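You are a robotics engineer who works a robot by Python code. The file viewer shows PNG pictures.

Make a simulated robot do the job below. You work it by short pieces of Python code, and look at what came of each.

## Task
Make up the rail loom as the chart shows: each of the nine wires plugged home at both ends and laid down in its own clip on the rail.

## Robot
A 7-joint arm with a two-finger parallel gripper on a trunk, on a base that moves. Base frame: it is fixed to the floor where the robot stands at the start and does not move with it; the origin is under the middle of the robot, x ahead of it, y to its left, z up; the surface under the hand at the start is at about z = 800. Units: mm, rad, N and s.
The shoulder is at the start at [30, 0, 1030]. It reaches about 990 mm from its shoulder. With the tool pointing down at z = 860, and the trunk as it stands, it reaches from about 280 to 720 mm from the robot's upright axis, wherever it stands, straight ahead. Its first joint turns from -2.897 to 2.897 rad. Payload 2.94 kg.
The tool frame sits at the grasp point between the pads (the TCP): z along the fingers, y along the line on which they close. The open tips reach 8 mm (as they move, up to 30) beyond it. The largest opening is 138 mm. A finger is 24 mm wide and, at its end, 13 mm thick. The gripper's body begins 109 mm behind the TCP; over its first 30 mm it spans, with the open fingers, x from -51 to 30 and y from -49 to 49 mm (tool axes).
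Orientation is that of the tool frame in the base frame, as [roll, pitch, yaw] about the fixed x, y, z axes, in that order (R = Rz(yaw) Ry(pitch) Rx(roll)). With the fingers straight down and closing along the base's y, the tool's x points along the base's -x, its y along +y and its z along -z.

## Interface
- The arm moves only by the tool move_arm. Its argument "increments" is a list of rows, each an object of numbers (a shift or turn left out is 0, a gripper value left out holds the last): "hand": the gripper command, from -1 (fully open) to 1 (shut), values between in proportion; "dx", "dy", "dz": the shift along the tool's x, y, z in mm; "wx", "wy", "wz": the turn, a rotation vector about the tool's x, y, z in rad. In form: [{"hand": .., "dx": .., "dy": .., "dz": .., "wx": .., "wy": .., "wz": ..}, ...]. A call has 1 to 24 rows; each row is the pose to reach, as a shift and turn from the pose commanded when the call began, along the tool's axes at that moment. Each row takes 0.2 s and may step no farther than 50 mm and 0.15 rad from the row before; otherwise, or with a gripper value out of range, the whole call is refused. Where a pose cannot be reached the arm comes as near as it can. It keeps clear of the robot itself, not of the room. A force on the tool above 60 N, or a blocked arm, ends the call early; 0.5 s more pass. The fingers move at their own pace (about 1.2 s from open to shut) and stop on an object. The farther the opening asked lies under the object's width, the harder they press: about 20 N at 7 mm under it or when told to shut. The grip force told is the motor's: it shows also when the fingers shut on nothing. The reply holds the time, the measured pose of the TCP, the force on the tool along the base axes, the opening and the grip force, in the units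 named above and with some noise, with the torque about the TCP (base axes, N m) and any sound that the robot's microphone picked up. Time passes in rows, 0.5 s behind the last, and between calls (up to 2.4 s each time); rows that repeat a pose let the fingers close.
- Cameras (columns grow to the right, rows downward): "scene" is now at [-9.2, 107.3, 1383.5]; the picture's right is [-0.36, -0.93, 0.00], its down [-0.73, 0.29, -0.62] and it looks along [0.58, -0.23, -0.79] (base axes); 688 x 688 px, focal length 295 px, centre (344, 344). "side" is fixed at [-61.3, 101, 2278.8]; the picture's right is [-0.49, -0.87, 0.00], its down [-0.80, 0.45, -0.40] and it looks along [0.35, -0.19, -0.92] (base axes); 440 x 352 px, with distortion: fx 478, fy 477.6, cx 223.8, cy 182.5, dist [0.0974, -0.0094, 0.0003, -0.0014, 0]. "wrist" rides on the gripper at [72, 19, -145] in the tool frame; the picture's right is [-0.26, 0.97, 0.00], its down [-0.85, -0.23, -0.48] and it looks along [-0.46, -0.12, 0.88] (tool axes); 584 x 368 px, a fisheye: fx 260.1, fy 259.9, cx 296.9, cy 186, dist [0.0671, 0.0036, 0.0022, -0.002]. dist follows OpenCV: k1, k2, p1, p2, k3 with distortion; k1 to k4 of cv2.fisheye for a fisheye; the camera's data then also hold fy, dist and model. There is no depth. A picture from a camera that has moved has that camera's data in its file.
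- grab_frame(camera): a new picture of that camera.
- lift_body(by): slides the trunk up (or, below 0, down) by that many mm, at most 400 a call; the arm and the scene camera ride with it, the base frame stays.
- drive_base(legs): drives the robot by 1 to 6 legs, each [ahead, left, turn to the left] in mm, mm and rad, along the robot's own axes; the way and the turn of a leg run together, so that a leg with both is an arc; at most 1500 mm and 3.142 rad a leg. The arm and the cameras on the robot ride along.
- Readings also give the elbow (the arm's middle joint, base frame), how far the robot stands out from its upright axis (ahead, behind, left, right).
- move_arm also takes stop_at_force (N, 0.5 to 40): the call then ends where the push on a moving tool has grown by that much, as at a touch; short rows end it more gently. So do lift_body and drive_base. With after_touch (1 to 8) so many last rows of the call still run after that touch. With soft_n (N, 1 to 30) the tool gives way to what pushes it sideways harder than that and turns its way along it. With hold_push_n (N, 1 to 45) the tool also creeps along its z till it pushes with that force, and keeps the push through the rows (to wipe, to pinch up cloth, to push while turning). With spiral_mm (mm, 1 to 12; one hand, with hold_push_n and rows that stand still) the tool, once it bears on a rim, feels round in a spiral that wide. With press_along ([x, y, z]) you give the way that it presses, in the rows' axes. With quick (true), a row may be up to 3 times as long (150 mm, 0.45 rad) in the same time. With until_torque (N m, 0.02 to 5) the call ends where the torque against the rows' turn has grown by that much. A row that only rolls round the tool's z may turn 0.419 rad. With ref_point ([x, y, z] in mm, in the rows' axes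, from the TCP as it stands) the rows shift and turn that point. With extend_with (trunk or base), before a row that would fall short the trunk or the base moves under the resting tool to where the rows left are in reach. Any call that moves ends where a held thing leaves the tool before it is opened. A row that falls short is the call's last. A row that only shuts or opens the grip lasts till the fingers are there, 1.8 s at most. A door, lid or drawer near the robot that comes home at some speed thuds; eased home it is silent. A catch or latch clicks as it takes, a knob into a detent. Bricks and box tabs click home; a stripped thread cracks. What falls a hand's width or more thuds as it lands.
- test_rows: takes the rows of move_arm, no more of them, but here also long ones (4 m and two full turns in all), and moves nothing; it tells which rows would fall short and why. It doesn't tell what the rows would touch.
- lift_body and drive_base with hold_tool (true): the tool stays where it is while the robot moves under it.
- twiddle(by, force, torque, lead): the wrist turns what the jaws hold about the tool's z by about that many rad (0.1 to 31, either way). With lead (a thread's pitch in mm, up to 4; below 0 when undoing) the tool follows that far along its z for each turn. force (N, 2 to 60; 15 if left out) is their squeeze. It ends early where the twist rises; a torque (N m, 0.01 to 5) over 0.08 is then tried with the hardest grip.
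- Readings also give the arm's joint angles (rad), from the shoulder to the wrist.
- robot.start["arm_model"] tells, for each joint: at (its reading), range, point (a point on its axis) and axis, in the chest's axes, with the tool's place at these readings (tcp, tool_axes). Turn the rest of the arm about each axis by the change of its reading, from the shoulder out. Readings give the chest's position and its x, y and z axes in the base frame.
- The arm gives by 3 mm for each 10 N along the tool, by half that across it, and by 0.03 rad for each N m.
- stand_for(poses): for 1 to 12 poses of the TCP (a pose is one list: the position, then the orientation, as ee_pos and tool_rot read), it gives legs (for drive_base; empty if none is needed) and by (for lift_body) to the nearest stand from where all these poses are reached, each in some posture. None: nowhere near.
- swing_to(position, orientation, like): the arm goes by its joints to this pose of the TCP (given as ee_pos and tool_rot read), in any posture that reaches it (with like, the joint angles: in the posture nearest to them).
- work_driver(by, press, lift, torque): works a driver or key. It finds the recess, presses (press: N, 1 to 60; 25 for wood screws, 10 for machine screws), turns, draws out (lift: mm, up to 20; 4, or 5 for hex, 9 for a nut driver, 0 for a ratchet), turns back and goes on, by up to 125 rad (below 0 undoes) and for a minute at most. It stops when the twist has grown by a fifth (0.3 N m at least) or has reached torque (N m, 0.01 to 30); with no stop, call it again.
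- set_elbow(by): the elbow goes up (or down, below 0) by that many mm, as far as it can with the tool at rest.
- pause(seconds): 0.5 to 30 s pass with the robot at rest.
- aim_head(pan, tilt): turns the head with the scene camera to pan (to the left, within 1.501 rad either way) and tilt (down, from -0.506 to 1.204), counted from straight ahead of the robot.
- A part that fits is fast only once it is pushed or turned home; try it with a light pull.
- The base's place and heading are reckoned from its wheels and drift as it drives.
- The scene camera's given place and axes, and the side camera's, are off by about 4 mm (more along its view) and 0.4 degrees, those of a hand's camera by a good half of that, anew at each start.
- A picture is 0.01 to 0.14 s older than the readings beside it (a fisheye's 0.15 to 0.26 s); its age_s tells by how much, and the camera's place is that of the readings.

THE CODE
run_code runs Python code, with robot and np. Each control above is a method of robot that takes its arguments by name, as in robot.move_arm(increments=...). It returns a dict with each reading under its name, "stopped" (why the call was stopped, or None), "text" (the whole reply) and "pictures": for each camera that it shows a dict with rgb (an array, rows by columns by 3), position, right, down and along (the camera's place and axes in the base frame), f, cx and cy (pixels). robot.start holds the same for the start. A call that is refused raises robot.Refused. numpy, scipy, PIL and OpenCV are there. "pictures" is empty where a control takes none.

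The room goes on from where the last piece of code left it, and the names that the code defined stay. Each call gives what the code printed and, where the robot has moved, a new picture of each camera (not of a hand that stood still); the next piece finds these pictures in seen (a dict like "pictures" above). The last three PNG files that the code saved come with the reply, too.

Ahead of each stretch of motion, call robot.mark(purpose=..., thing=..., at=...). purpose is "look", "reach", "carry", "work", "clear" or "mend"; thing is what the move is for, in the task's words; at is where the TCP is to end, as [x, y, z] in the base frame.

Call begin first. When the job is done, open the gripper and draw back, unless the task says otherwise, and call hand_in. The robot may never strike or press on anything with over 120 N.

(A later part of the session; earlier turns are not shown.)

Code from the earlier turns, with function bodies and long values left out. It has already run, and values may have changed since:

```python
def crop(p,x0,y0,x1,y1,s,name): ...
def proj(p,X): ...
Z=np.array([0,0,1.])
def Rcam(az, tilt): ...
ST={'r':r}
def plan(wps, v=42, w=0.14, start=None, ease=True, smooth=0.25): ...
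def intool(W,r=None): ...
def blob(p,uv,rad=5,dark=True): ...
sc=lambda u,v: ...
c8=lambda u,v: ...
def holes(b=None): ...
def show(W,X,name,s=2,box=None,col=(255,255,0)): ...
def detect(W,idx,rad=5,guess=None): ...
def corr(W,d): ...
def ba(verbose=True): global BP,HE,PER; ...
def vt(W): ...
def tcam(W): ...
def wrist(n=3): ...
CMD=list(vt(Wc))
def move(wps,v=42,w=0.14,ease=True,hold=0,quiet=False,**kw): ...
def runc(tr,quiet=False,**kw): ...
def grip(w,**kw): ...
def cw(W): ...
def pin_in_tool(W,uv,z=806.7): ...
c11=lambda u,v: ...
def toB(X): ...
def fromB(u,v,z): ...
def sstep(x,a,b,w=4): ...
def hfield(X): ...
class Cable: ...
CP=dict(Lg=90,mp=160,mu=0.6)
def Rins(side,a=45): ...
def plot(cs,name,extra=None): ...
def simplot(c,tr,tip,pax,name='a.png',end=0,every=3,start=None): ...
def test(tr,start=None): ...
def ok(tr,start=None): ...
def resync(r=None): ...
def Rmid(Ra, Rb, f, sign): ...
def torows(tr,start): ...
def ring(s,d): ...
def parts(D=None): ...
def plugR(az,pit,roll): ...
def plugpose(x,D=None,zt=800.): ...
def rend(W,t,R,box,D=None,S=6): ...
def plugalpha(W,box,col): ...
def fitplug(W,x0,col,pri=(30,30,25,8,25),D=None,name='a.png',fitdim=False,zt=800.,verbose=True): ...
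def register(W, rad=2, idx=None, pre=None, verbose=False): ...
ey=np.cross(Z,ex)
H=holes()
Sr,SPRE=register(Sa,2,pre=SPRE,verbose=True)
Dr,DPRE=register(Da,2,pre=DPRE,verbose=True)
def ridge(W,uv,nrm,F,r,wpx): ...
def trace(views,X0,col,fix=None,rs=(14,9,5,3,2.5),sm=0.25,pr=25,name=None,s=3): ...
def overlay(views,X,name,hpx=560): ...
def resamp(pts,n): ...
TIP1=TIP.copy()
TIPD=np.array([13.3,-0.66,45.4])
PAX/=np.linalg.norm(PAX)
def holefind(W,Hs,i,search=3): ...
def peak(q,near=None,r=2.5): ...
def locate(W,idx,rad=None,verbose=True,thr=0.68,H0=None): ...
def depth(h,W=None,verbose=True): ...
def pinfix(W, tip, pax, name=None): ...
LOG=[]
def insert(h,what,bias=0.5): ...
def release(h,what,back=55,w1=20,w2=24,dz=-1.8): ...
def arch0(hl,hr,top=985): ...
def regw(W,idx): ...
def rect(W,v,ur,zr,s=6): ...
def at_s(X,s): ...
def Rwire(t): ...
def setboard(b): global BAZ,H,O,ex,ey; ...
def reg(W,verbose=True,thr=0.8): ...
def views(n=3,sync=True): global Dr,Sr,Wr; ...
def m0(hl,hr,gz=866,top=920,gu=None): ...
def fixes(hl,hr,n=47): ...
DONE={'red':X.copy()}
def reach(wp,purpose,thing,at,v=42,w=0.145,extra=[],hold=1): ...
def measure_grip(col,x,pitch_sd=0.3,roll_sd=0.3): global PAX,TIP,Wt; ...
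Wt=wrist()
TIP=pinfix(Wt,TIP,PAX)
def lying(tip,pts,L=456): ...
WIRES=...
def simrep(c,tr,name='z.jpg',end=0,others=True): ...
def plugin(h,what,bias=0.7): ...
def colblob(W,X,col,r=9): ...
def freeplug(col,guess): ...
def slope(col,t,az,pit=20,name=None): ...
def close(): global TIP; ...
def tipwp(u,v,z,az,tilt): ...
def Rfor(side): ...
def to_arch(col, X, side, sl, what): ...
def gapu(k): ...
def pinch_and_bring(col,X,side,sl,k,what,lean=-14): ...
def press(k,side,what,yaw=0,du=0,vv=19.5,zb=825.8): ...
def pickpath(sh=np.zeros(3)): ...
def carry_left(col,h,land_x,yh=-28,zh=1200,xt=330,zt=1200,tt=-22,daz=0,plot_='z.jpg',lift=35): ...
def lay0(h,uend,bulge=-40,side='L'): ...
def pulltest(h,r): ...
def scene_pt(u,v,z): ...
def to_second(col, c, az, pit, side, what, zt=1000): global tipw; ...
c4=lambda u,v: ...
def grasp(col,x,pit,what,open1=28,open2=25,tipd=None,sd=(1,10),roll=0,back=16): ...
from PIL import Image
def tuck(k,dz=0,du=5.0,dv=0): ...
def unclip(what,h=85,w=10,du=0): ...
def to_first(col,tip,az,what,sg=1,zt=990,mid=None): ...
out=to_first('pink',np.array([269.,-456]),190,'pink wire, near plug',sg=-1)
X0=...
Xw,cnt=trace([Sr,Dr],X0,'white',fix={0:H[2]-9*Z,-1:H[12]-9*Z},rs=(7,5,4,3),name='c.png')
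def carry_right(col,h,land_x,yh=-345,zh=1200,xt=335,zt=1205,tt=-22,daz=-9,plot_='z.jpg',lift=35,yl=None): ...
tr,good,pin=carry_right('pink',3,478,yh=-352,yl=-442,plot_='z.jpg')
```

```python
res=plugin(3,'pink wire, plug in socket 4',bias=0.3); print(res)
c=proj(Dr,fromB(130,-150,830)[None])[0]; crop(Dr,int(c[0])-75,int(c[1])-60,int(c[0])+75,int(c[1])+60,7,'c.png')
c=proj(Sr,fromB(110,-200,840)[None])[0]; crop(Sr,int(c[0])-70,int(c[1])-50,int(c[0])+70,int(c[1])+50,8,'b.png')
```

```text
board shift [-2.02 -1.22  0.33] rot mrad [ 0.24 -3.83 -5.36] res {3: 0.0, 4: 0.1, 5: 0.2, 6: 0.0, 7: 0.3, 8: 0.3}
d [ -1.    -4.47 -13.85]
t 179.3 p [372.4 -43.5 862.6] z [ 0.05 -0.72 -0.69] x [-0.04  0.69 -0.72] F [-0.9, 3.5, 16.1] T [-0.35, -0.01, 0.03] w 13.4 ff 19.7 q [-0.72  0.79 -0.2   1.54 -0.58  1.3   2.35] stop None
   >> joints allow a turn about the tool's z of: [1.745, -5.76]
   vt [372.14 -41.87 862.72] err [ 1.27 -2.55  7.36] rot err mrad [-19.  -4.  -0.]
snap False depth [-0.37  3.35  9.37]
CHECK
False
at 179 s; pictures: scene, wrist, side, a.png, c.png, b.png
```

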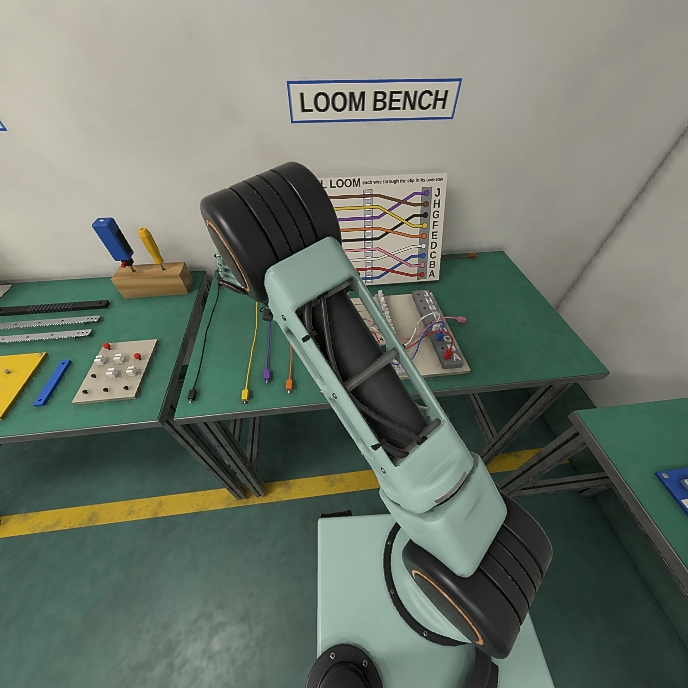

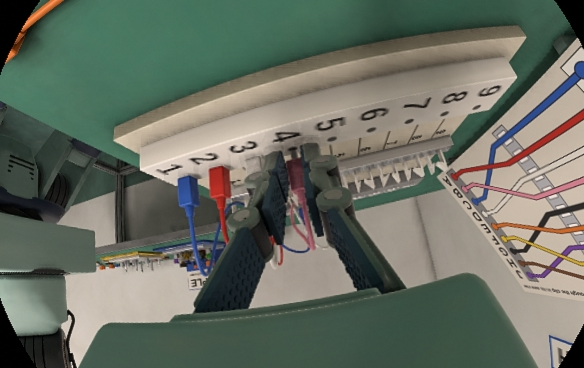

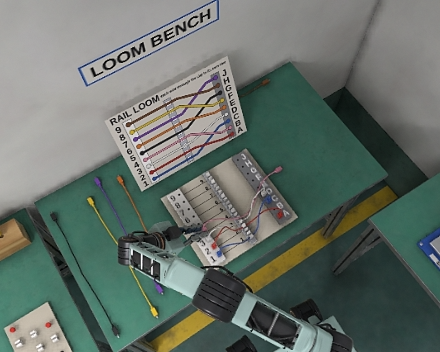

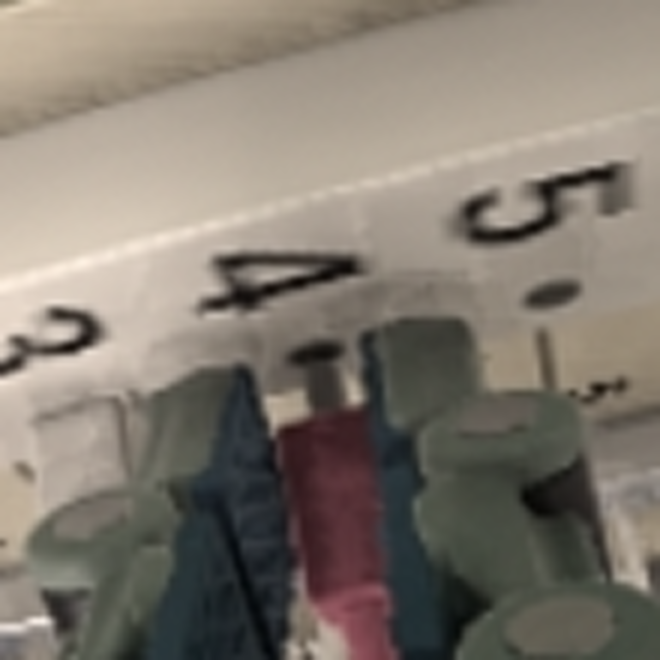

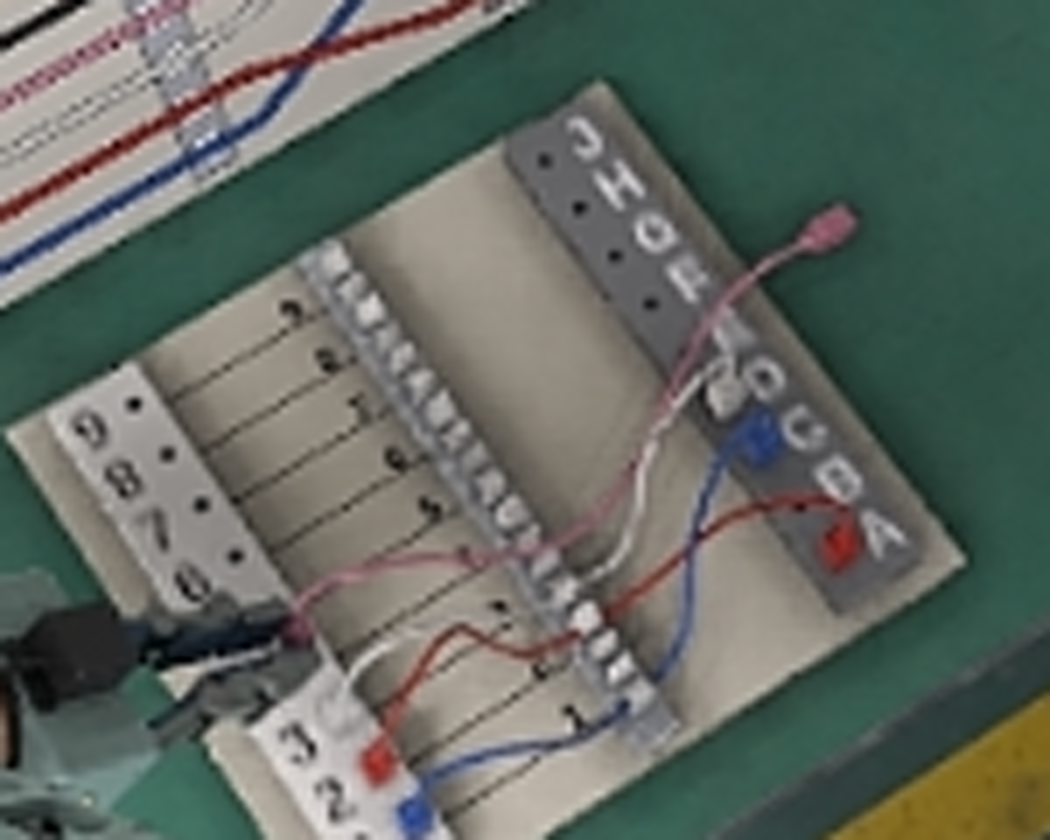

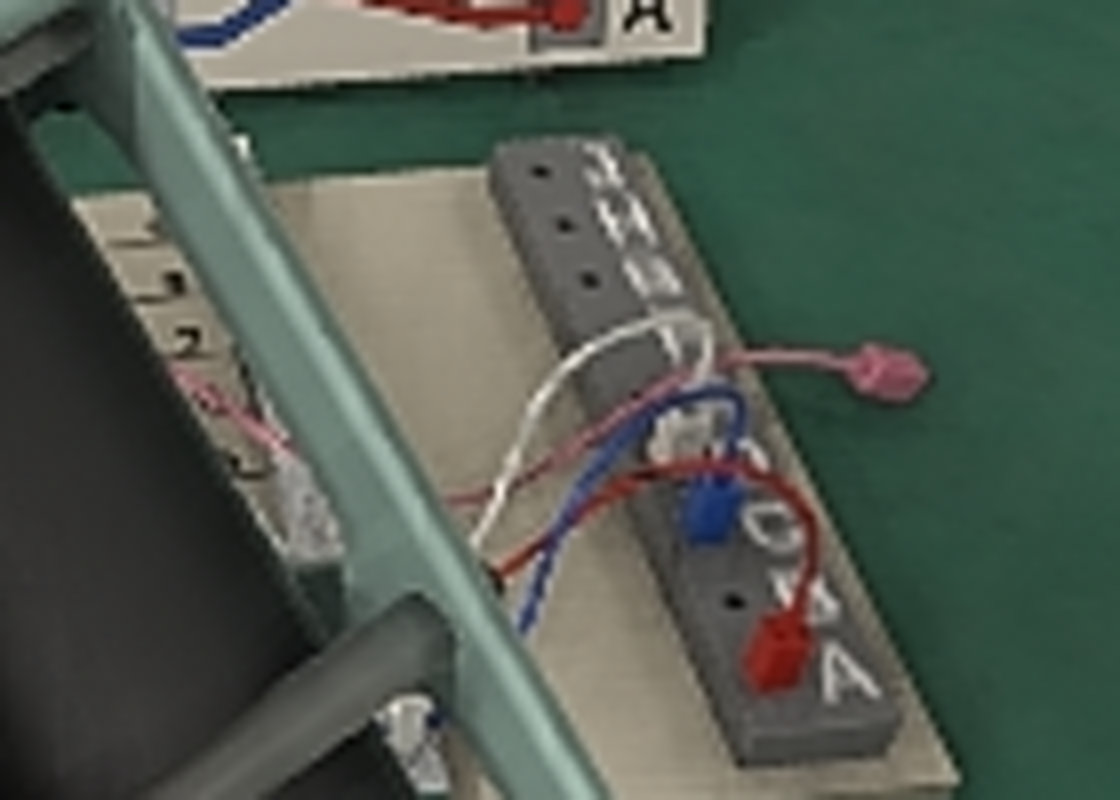

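```python
print(ST['r'].keys()); print(ST['r']['text'])
W=wrist(8); p,R=vt(W)
def boxpts(tip,pax):
    n=np.cross([0,1,0],pax); P=[tip]
    for s in (9.4,33.4):
        for a in (-6.5,6.5):
            for b in (-6.5,6.5): P.append(tip-s*pax+a*n+np.array([0,b,0]))
    return np.array(P)
ims=[show(W,p+boxpts(TIP-s*PAX,PAX)@R.T,None,9,(270,130,325,215)) for s in (7,8.5,10)]
Image.fromarray(np.hstack(ims)).save('a.png')
print(LOG)
```

```text
dict_keys(['stopped', 'text', 'clock', 'ee_pos', 'tool_rot', 'ft_force', 'wrist_torque', 'width', 'finger_force', 'joint angles', 'elbow', "joints allow a turn about the tool's z of", 'trunk travel left (down, up)', 'robot x, y, heading', 'stands out', 'chest position', 'chest axes', 'head pan, tilt', 'pictures'])
clock: 179.3
ee_pos: [372.4, -43.5, 862.6]
tool_rot: [3.136, 0.808, 1.633]
ft_force: [-0.9, 3.5, 16.1]
wrist_torque: [-0.35, -0.01, 0.03]
width: 13.4
finger_force: 19.7
joint angles: [-0.724, 0.787, -0.199, 1.541, -0.576, 1.304, 2.353]
elbow: [113.9, 23.5, 1259.8]
joints allow a turn about the tool's z of: [1.745, -5.76]
trunk travel left (down, up): [-250.0, 203.0]
robot x, y, heading: [-134.1, -154.5, -0.004]
stands out: [549.0, 283.0, 368.0, 283.0]
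chest position: [-134.7, -155.2, 1029.4]
chest axes: [[1.0, 0.0006, 0.0014], [-0.0006, 1.0, 0.0], [-0.0014, 0.0, 1.0]]
head pan, tilt: [-0.052, 0.85]
[(9, array([  4.25,   1.75, -15.65]), array([0.26, 0.95, 9.82]), True), (11, array([  3.45,   2.5 , -16.9 ]), array([0.32, 0.39, 8.9 ]), True), (0, array([  1.35,  -3.49, -15.02]), array([-0.13, -0.27,  9.14]), True), (12, array([  3.95,   1.63, -17.17]), array([0.13, 1.23, 9.33]), True), (2, array([ -3.18,  -5.19, -14.56]), array([0.89, 0.67, 9.2 ]), True), (3, array([ -1.  ,  -4.47, -13.85]), array([-0.37,  3.35,  9.37]), False)]
at 179 s; pictures: a.png
```

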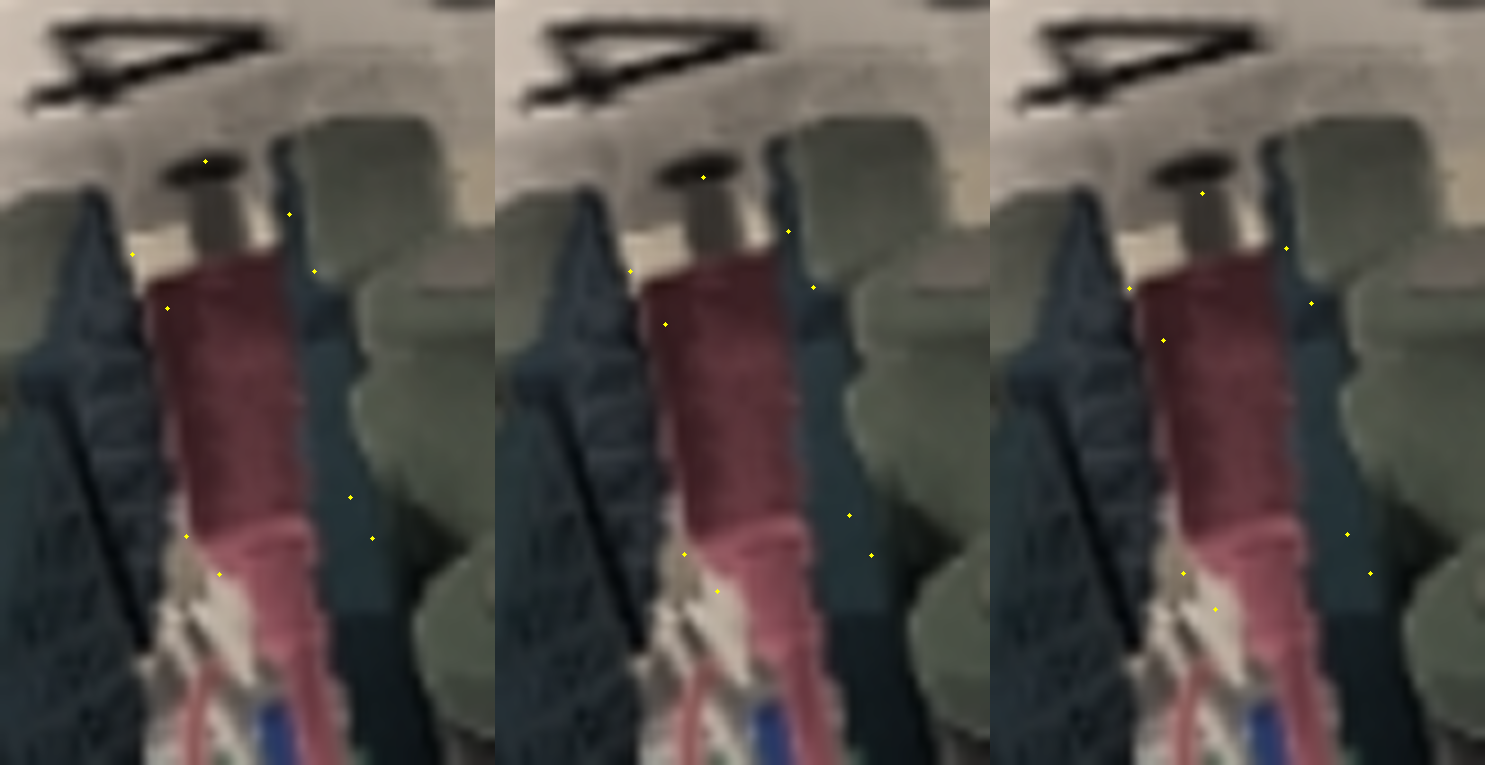

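```python
TIP=np.array([3.5,-0.65,41.7]); PAX=np.array([0.574,0,0.819])
wp=[(CMD[0]+28*Z,CMD[1]),tipwp(112,42,882,94,-16),tipwp(130,86,838,92,20),tipwp(132,92,814,92,28)]
r=reach(wp,'mend','pink wire, plug laid down to grip anew',wp[-1][0],v=32,w=0.13,extra=[tipwp(132,92,800,92,28)+(0,)])
views(); p,R=vt(Wr); print(toB(p+R@TIP), toB(p+R@[-12,0,29.5]))
show(Wr,p+boxpts(TIP,PAX)@R.T,'a.png',7,(235,110,355,230))
c=proj(Dr,fromB(130,-120,830)[None])[0]; crop(Dr,int(c[0])-85,int(c[1])-60,int(c[0])+85,int(c[1])+60,6,'c.png')
```

```text
t 182.3 p [412.1   5.8 848. ] z [-0.01  0.46 -0.89] x [-0.03  0.89  0.46] F [-0.9, 0.4, -0.4] T [0.01, -0.03, -0.01] w 13.4 ff 20.1 q [0.11 0.64 0.25 1.69 0.45 0.85 1.32] stop None
   >> joints allow a turn about the tool's z of: [1.92, -5.411]
   vt [409.85   6.5  849.47] err [-0.8  -3.12  0.3 ] rot err mrad [-8. -2. -6.]
reg [3, 4, 6, 7, 8] [0.68 1.02 1.29] [-1.34 -1.31 -2.43] [0.  0.1 0.1 0.  0.1]
[[132.65  87.55 812.85]] [[132.61  68.16 816.54]]
at 182 s; pictures: scene, wrist, side, a.png, c.png
```

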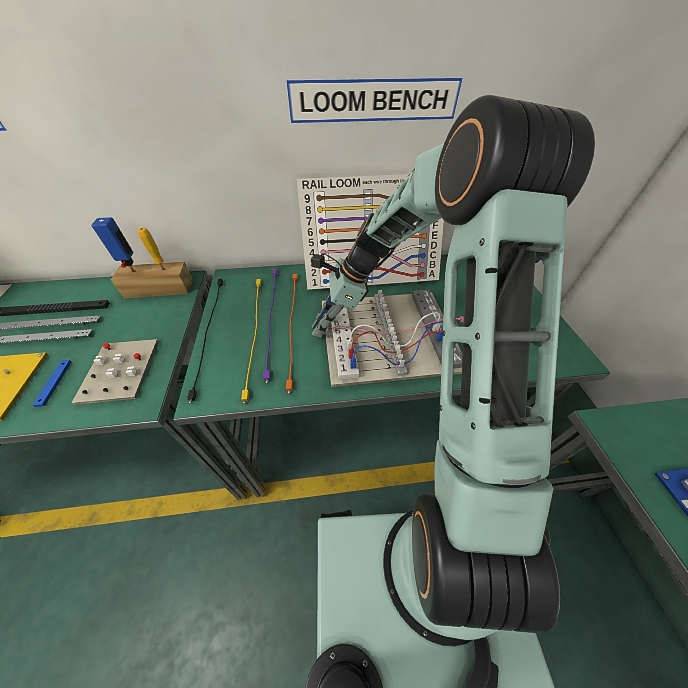

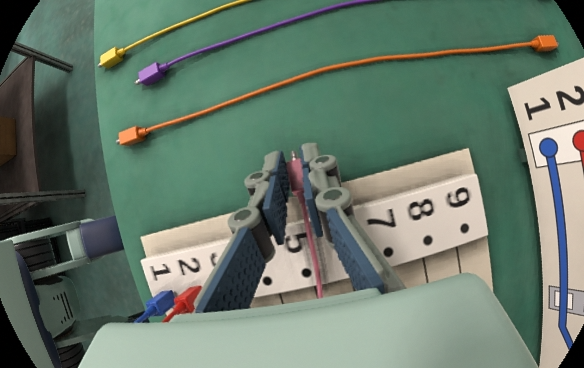

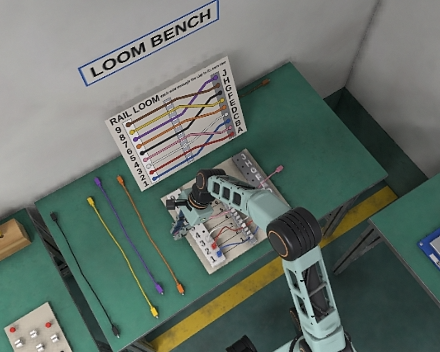

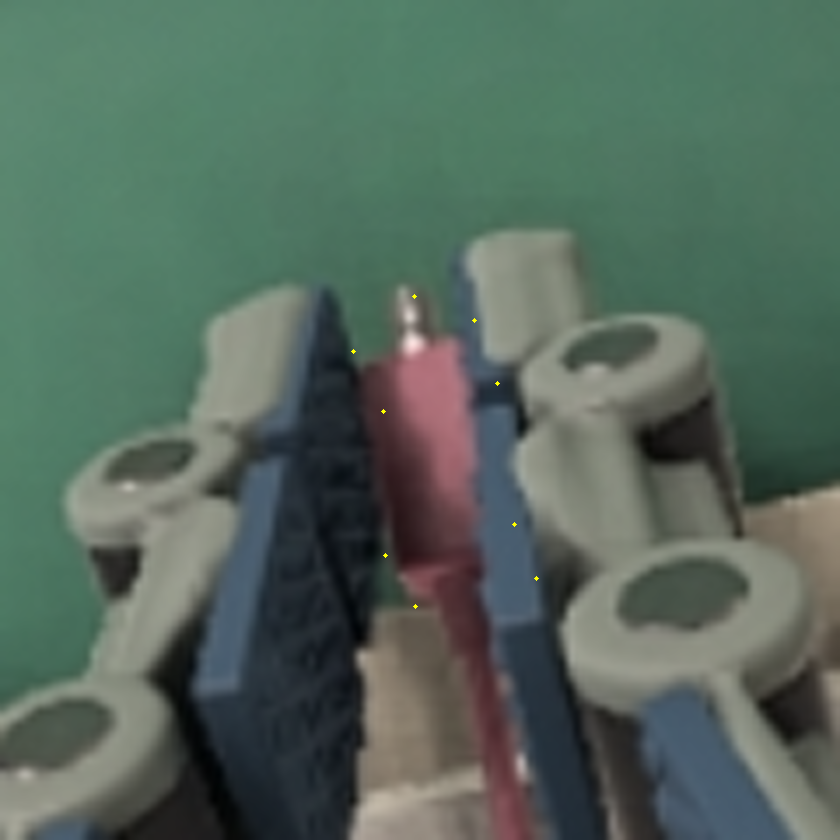

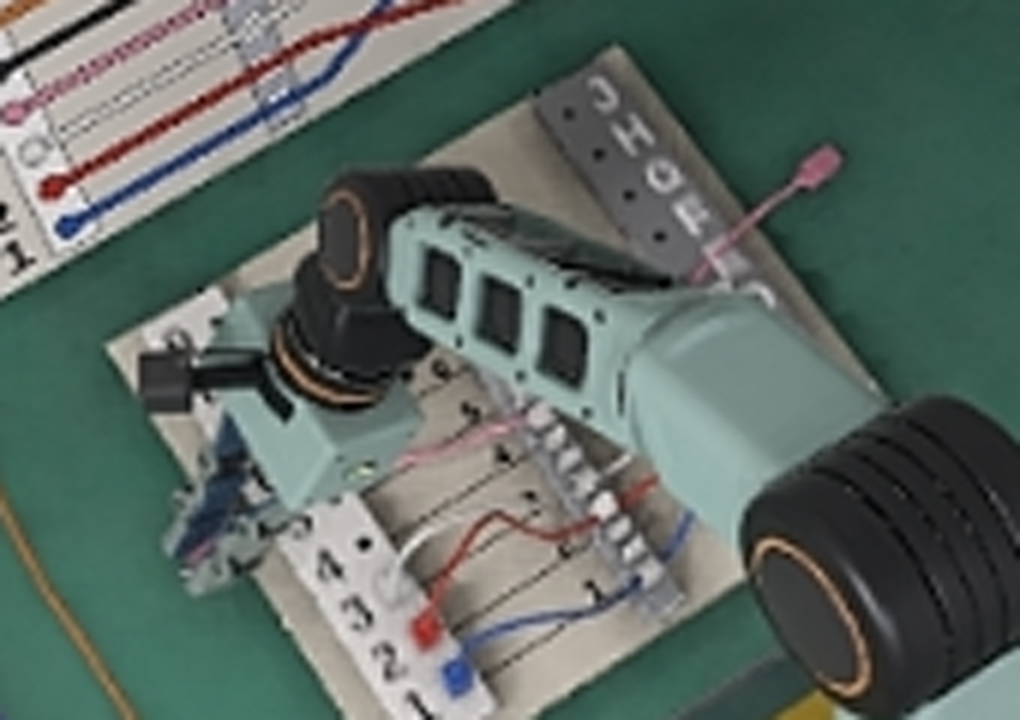

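```python
p,R=CMD[0].copy(),CMD[1]
robot.mark(purpose='mend',thing='pink wire, plug laid down to grip anew',at=(p+7*ey-10.5*Z).round().tolist())
r=move([(p+6*ey-5*Z,R),(p+7*ey-10.5*Z,R)],v=5,ease=False,stop_at_force=3)
r=runc([(CMD[0],CMD[1],27)]*2)
views(); p,R=vt(Wr); print(toB(p+R@TIP), toB(p+R@[-12,0,29.5]))
crop(Wr,220,100,370,250,6,'a.png')
tp=p+R@TIP
out=fitplug(Wr,np.r_[tp[:2],92,22,0],'pink',pri=(30,30,25,6,25),name='b.png'); print(toB(out[0]))
```

```text
t 183.3 p [411.   11.2 838.2] z [-0.02  0.46 -0.89] x [-0.03  0.89  0.46] F [0.4, 0.7, 0.4] T [-0.01, 0.0, -0.03] w 13.4 ff 19.8 q [0.1  0.66 0.25 1.69 0.45 0.83 1.31] stop None
   >> joints allow a turn about the tool's z of: [1.92, -5.411]
   vt [410.46  12.1  839.11] err [-0.52 -0.46  1.36] rot err mrad [ 4.  4. -1.]
t 184.5 p [410.   11.5 837.4] z [-0.02  0.46 -0.89] x [-0.03  0.89  0.46] F [0.5, 0.7, 1.0] T [0.01, 0.0, -0.04] w 27.4 ff 0.2 q [0.11 0.66 0.25 1.69 0.45 0.83 1.31] stop None
   >> mean force: [-0.07, -0.06, 0.51]
   >> joints allow a turn about the tool's z of: [1.92, -5.411]
   vt [410.6   10.56 838.68] err [-0.38 -2.    0.93] rot err mrad [ 3.  2. -0.]
reg [3, 4, 5, 7, 8] [-0.33  0.    1.58] [-0.15 -1.41 -3.  ] [0.1 0.1 0.1 0.1 0.1]
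[[132.83  93.09 801.9 ]] [[132.93  73.69 805.55]]
plug tip [409.36  28.34 800.8 ] az,pitch,roll [92.33 37.8   1.94] dims [] cost 0.54
[[131.88  88.09 800.8 ]]
at 185 s; pictures: scene, wrist, side, a.png, b.png
```

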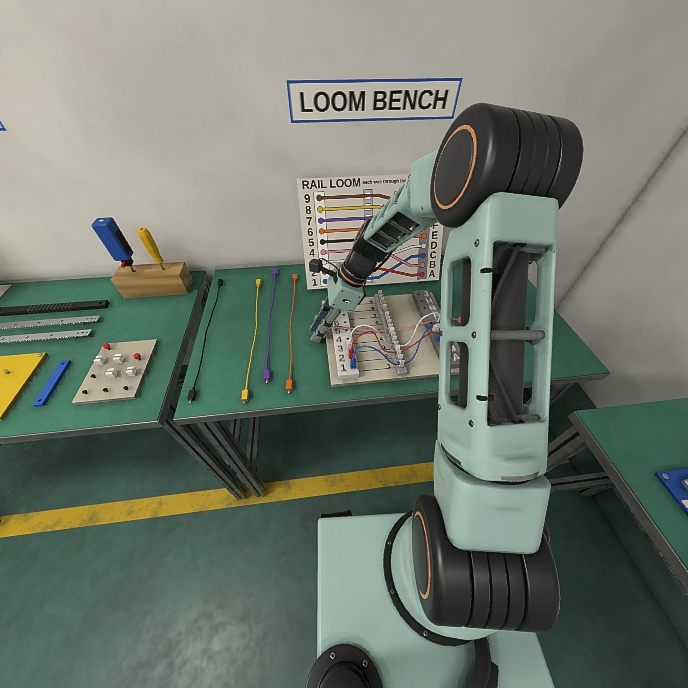

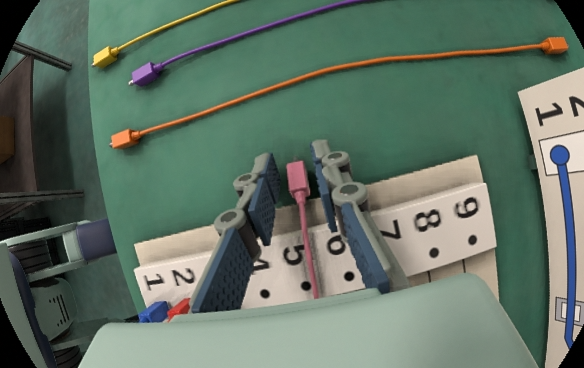

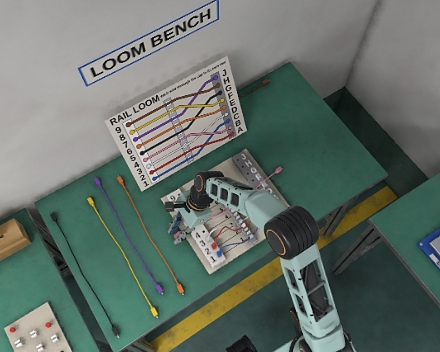

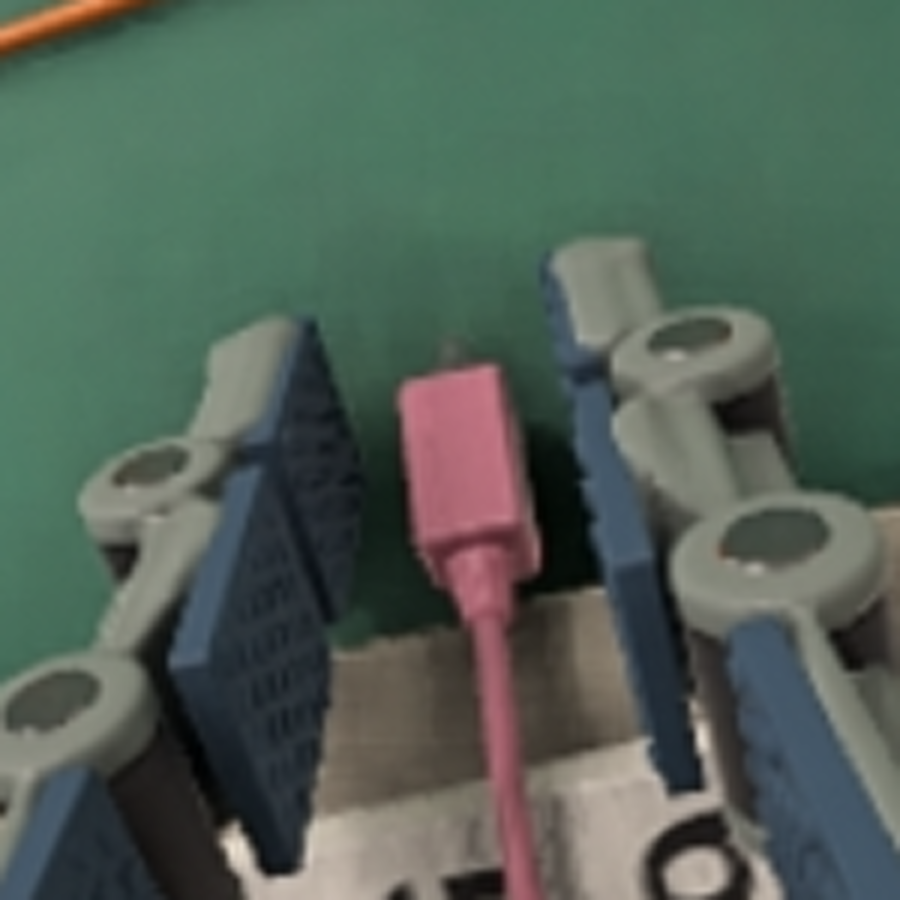

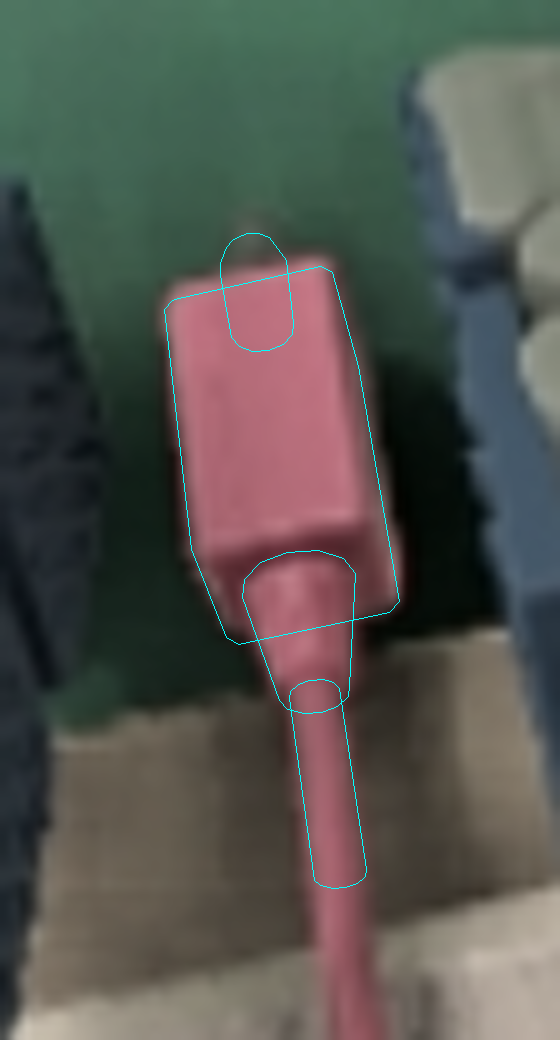

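```python
out=fitplug(Wr,np.r_[out[0][:2],92,37,0],'pink',pri=(30,30,25,20,25),name='a.png'); print(toB(out[0]))
def regrasp(col,x,pit,what,purpose='mend',w=26):
    x=np.array(x,float); x[3]=pit; t,R,x=fitplug(Wr,x,col,pri=(30,30,25,1,10),name=None)
    Rg=Rcam(x[2],45-pit); pg=t-Rg@TIPD
    print('apex',toB(pg+np.array([[-12,y,29.5] for y in (-24,24)])@Rg.T).round(0).tolist())
    robot.mark(purpose=purpose,thing=what,at=pg.round().tolist())
    r=move([(pg,Rg,w)],v=10,w=0.11,hold=1)
    x=measure_grip(col,x,3,10); crop(Wt,240,100,360,220,5,'b.png'); return x
x=regrasp('pink',out[2],round(float(np.clip(out[2][3],33,40))),'pink wire, plug gripped anew')
```

```text
plug tip [409.36  28.23 800.79] az,pitch,roll [92.34 38.28  1.94] dims [] cost 0.55
[[131.87  87.98 800.79]]
plug tip [409.37  28.26 800.79] az,pitch,roll [92.35 38.07  2.24] dims [] cost 0.55
apex [[108.0, 62.0, 813.0], [156.0, 60.0, 813.0]]
t 186.0 p [409.5   9.1 844.4] z [-0.01  0.12 -0.99] x [-0.03  0.99  0.12] F [-0.1, -0.7, -0.9] T [0.02, 0.0, 0.01] w 27.4 ff 0.0 q [-0.23  0.62  0.03  1.62  0.14  0.89  1.7 ] stop None
   >> joints allow a turn about the tool's z of: [1.92, -5.585]
   vt [409.64  11.1  846.41] err [-1.15  1.53  2.18] rot err mrad [ 2.  3. -7.]
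plug tip [409.91  29.15 800.77] az,pitch,roll [91.75 38.72  0.34] dims [] cost 0.64
tip in tool [12.44  0.18 46.36] axis [0.7  0.01 0.72] along 41.56978239835874 across -23.97854398115618
at 186 s; pictures: scene, wrist, side, a.png, b.png
```

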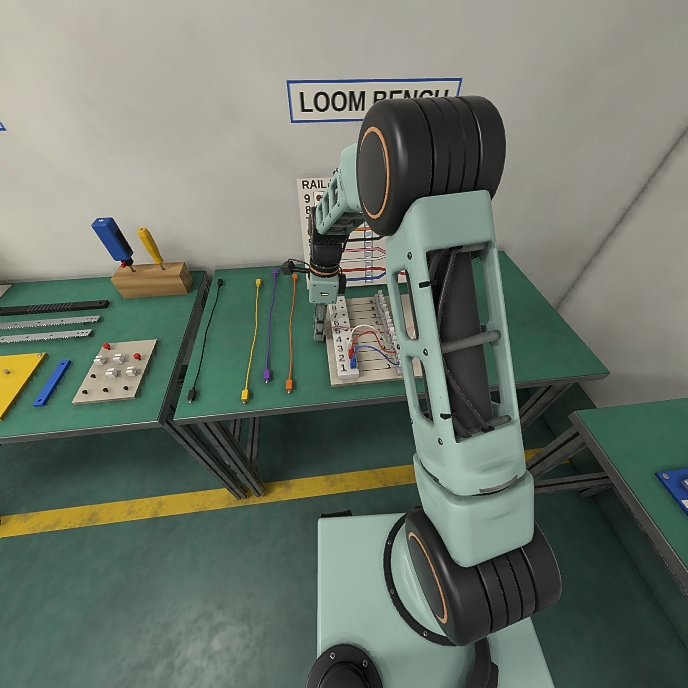

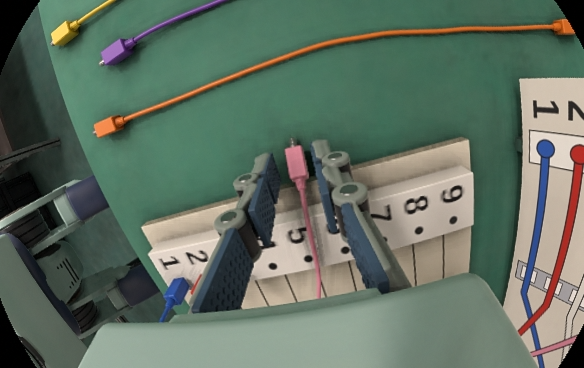

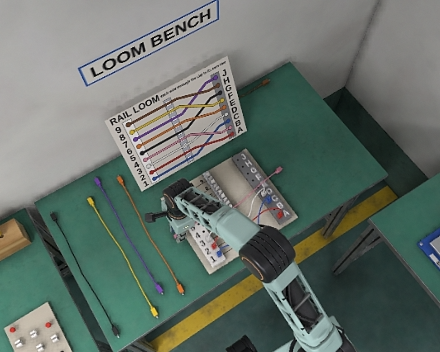

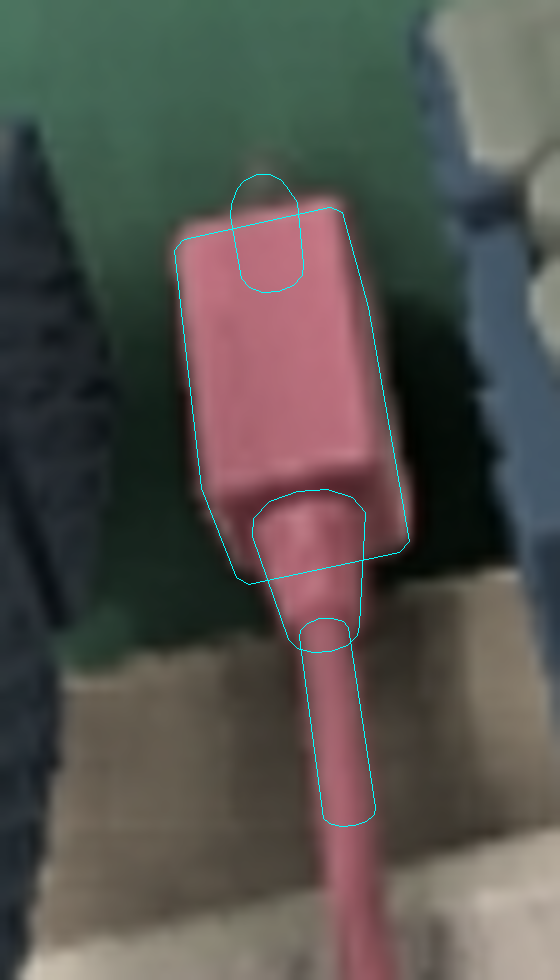

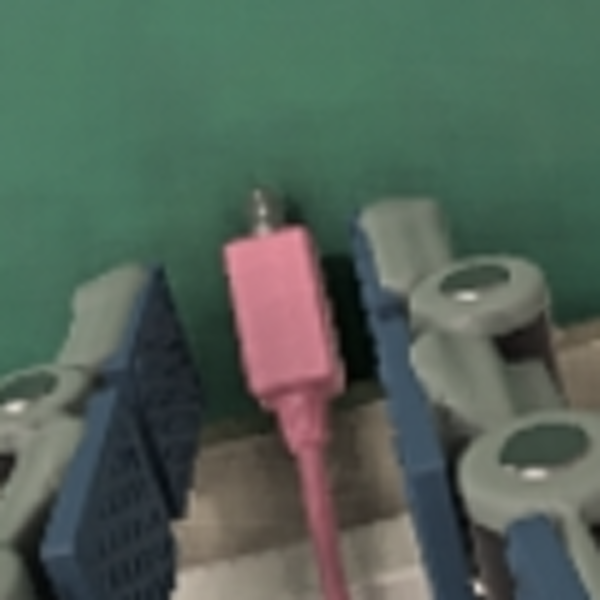

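```python
def insert(h,what,bias=0.3):
    W=wrist(4); CMD[0],CMD[1]=vt(W); d=depth(h,W,verbose=False); R=CMD[1]; inw=R[:,2]*[1,1,0]; inw/=np.linalg.norm(inw); d=d-bias*inw; print('d',d)
    m=CMD[0]+d
    robot.mark(purpose='work',thing=what,at=(m-9*Z).round().tolist())
    tr=plan([(m+(3.5+0.45*(-d[2]-3.5))*Z-d*[.2,.2,0],R),(m+3.5*Z,R)],start=tuple(CMD),v=5,ease=False); r=runc(tr+[tr[-1]],quiet=True)
    W=wrist(4); d1=depth(h,W,verbose=False)-bias*inw; print('d1',d1)
    if np.linalg.norm(d1[:2])>4: print('far off'); return False,d1,r
    m=CMD[0]+d1*[0.85,0.85,1]
    r=runc([(m+z*Z-d1*[f,f,0],R,0) for z,f in ((2.2,0.1),(1,0),(-0.5,0),(-2,0),(-3.5,0),(-5,0))],stop_at_force=7,quiet=True)
    if r['stopped'] or r['ft_force'][2]>7:
        W=wrist(3); d2=depth(h,W,verbose=False); print('met something',r['ft_force'],d2); crop(W,240,90,350,200,6,'a.png'); return False,d2,r
    print('in',r['ft_force'])
    r=runc([(m+z*Z,R,0) for z in (-7,-9,-11.5,-14,-16.5)],stop_at_force=22); snap='snap' in r['text']; W=wrist(3); d2=depth(h,W,verbose=False); print('snap',snap,'depth',d2); LOG.append((h,d,d1,d2,snap))
    crop(W,240,90,350,200,6,'a.png')
    return snap,d2,r
r=close(); print(TIP,PAX)
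Rf=Rins('L',44); pin=H[3]-Rf@TIP
wp=[tipwp(131,84,830,92,2),tipwp(112,40,880,94,-26),tipwp(92,4,872,94,-43),(pin+[0,0,15],Rf)]
r=reach(wp,'mend','pink wire, plug back to socket 4',pin+15*Z,v=28,w=0.12,extra=[(pin-15*Z,Rf,0)])
views(); print(depth(3))
p,R=vt(Wr); show(Wr,np.array([p+R@TIP,p+R@(TIP-9.4*PAX),p+R@(TIP-33.4*PAX)]),'a.png',7,(235,105,355,205))
c=proj(Dr,fromB(130,-150,830)[None])[0]; crop(Dr,int(c[0])-75,int(c[1])-60,int(c[0])+75,int(c[1])+60,7,'c.png')
```

```text
t 186.8 p [409.5   9.1 844.3] z [-0.01  0.12 -0.99] x [-0.03  0.99  0.12] F [0.0, -0.6, -0.3] T [0.02, 0.01, -0.04] w 13.5 ff 19.7 q [-0.23  0.62  0.03  1.62  0.14  0.89  1.7 ] stop None
   >> mean force: [-0.11, -0.25, 0.06]
   >> joints allow a turn about the tool's z of: [1.92, -5.585]
   vt [409.67  11.09 846.31] err [-1.12  1.52  2.08] rot err mrad [ 2.  3. -7.]
pin px shift along,across 1.5 0.03 width px 5.7 -> [13.54 -0.52 46.7 ]
[13.54 -0.52 46.7 ] [0.7  0.   0.72]
t 189.2 p [373.  -39.  888.1] z [ 0.04 -0.69 -0.72] x [-0.05  0.72 -0.69] F [0.6, 0.2, -0.6] T [0.0, -0.01, 0.01] w 13.5 ff 19.7 q [-0.76  0.74 -0.27  1.54 -0.51  1.31  2.28] stop None
   >> joints allow a turn about the tool's z of: [1.92, -5.585]
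   vt [371.63 -37.84 888.4 ] err [-1.06  1.95 -0.29] rot err mrad [ 2.  3. -9.]
reg [3, 4, 5, 6, 7, 8, 14] [-0.91  0.98  0.14] [-0.04  4.6  -0.19] [0.3 0.1 0.1 0.4 0.1 0.4 0.4]
board shift [-1.2  -0.79 -0.72] rot mrad [ 0.32 -5.64 -0.62] res {3: 0.1, 4: 0.1, 5: 0.2, 6: 0.3, 7: 0.1, 8: 0.2}
[  0.19  -2.78 -15.8 ]
at 189 s; pictures: scene, wrist, side, b.png, a.png, c.png
```

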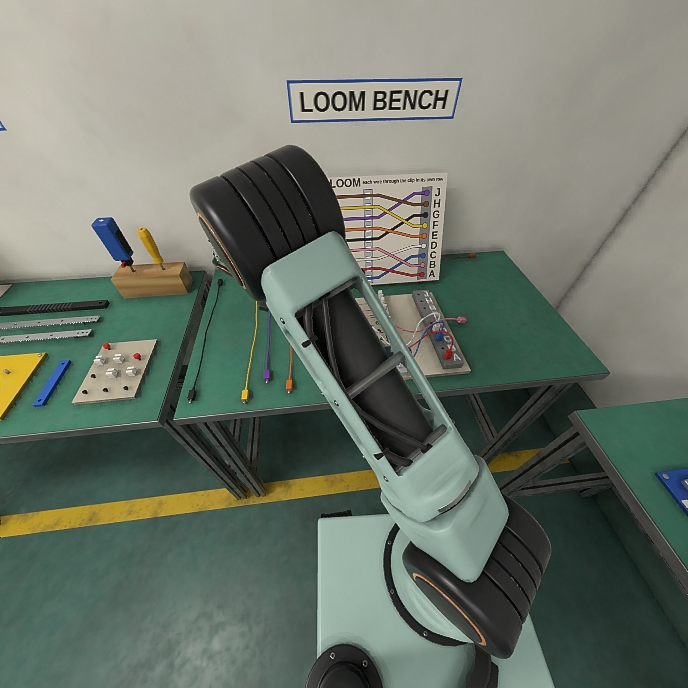

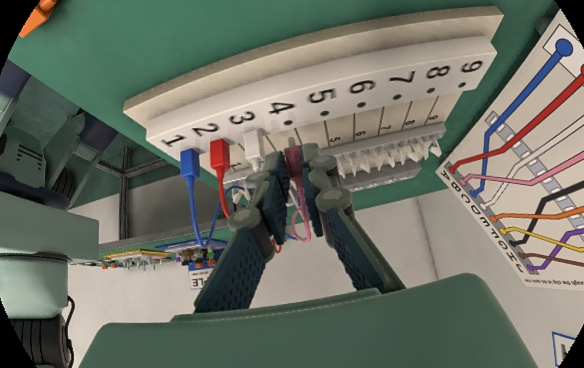

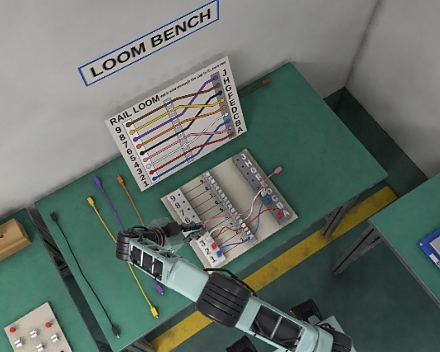

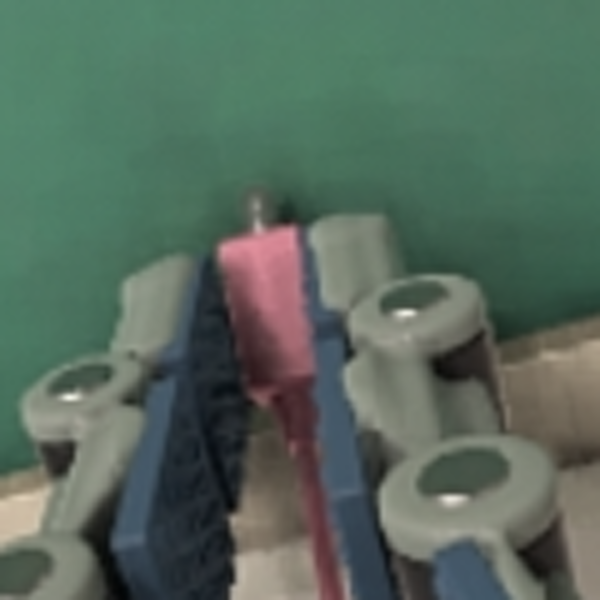

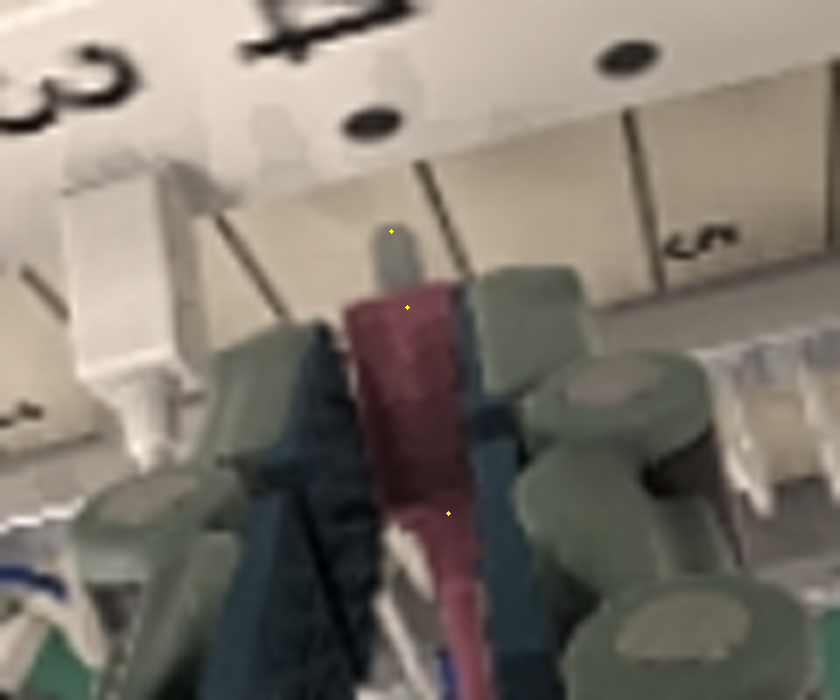

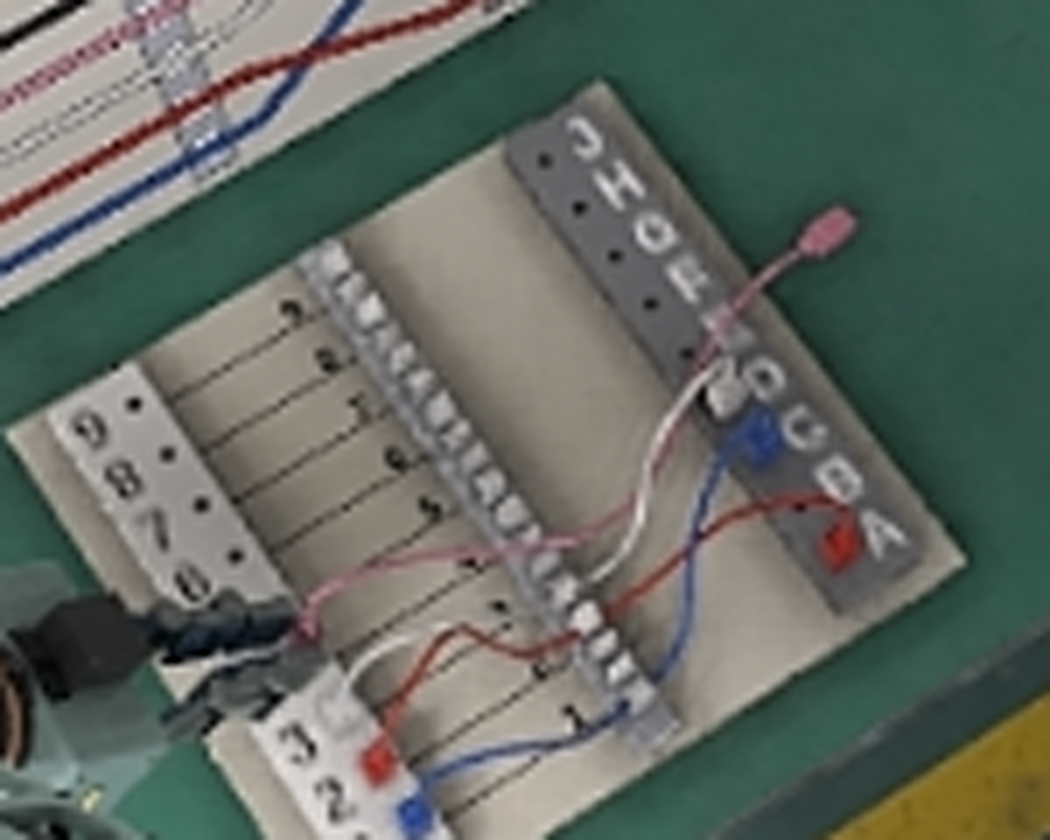

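```python
res=plugin(3,'pink wire, plug in socket 4',bias=0.3); print(res)
c=proj(Dr,fromB(130,-150,830)[None])[0]; crop(Dr,int(c[0])-75,int(c[1])-60,int(c[0])+75,int(c[1])+60,7,'c.png')
c=proj(Sr,fromB(110,-200,840)[None])[0]; crop(Sr,int(c[0])-70,int(c[1])-50,int(c[0])+70,int(c[1])+50,8,'b.png')
```

```text
d [  0.17  -2.47 -15.8 ]
d1 [ 0.22  1.69 -2.34]
t 192.2 p [372.3 -41.  871.1] z [ 0.04 -0.69 -0.72] x [-0.04  0.72 -0.69] F [0.6, 0.2, 0.4] T [-0.05, 0.0, -0.05] w 13.5 ff 19.8 q [-0.75  0.76 -0.25  1.54 -0.52  1.28  2.3 ] stop stopped in row 6: the force on the tool changed by as much as was asked; the commanded pose now lies on the row's line, as far along as the tool got
   >> joints allow a turn about the tool's z of: [1.745, -5.76]
   >> stopped in row 6: the force on the tool changed by as much as was asked; the commanded pose now lies on the row's line, as far along as the tool got
met something [0.6, 0.2, 0.4] [-0.14 -0.41  3.51]
CHECK
False
at 192 s; pictures: scene, wrist, side, a.png, c.png, b.png
```

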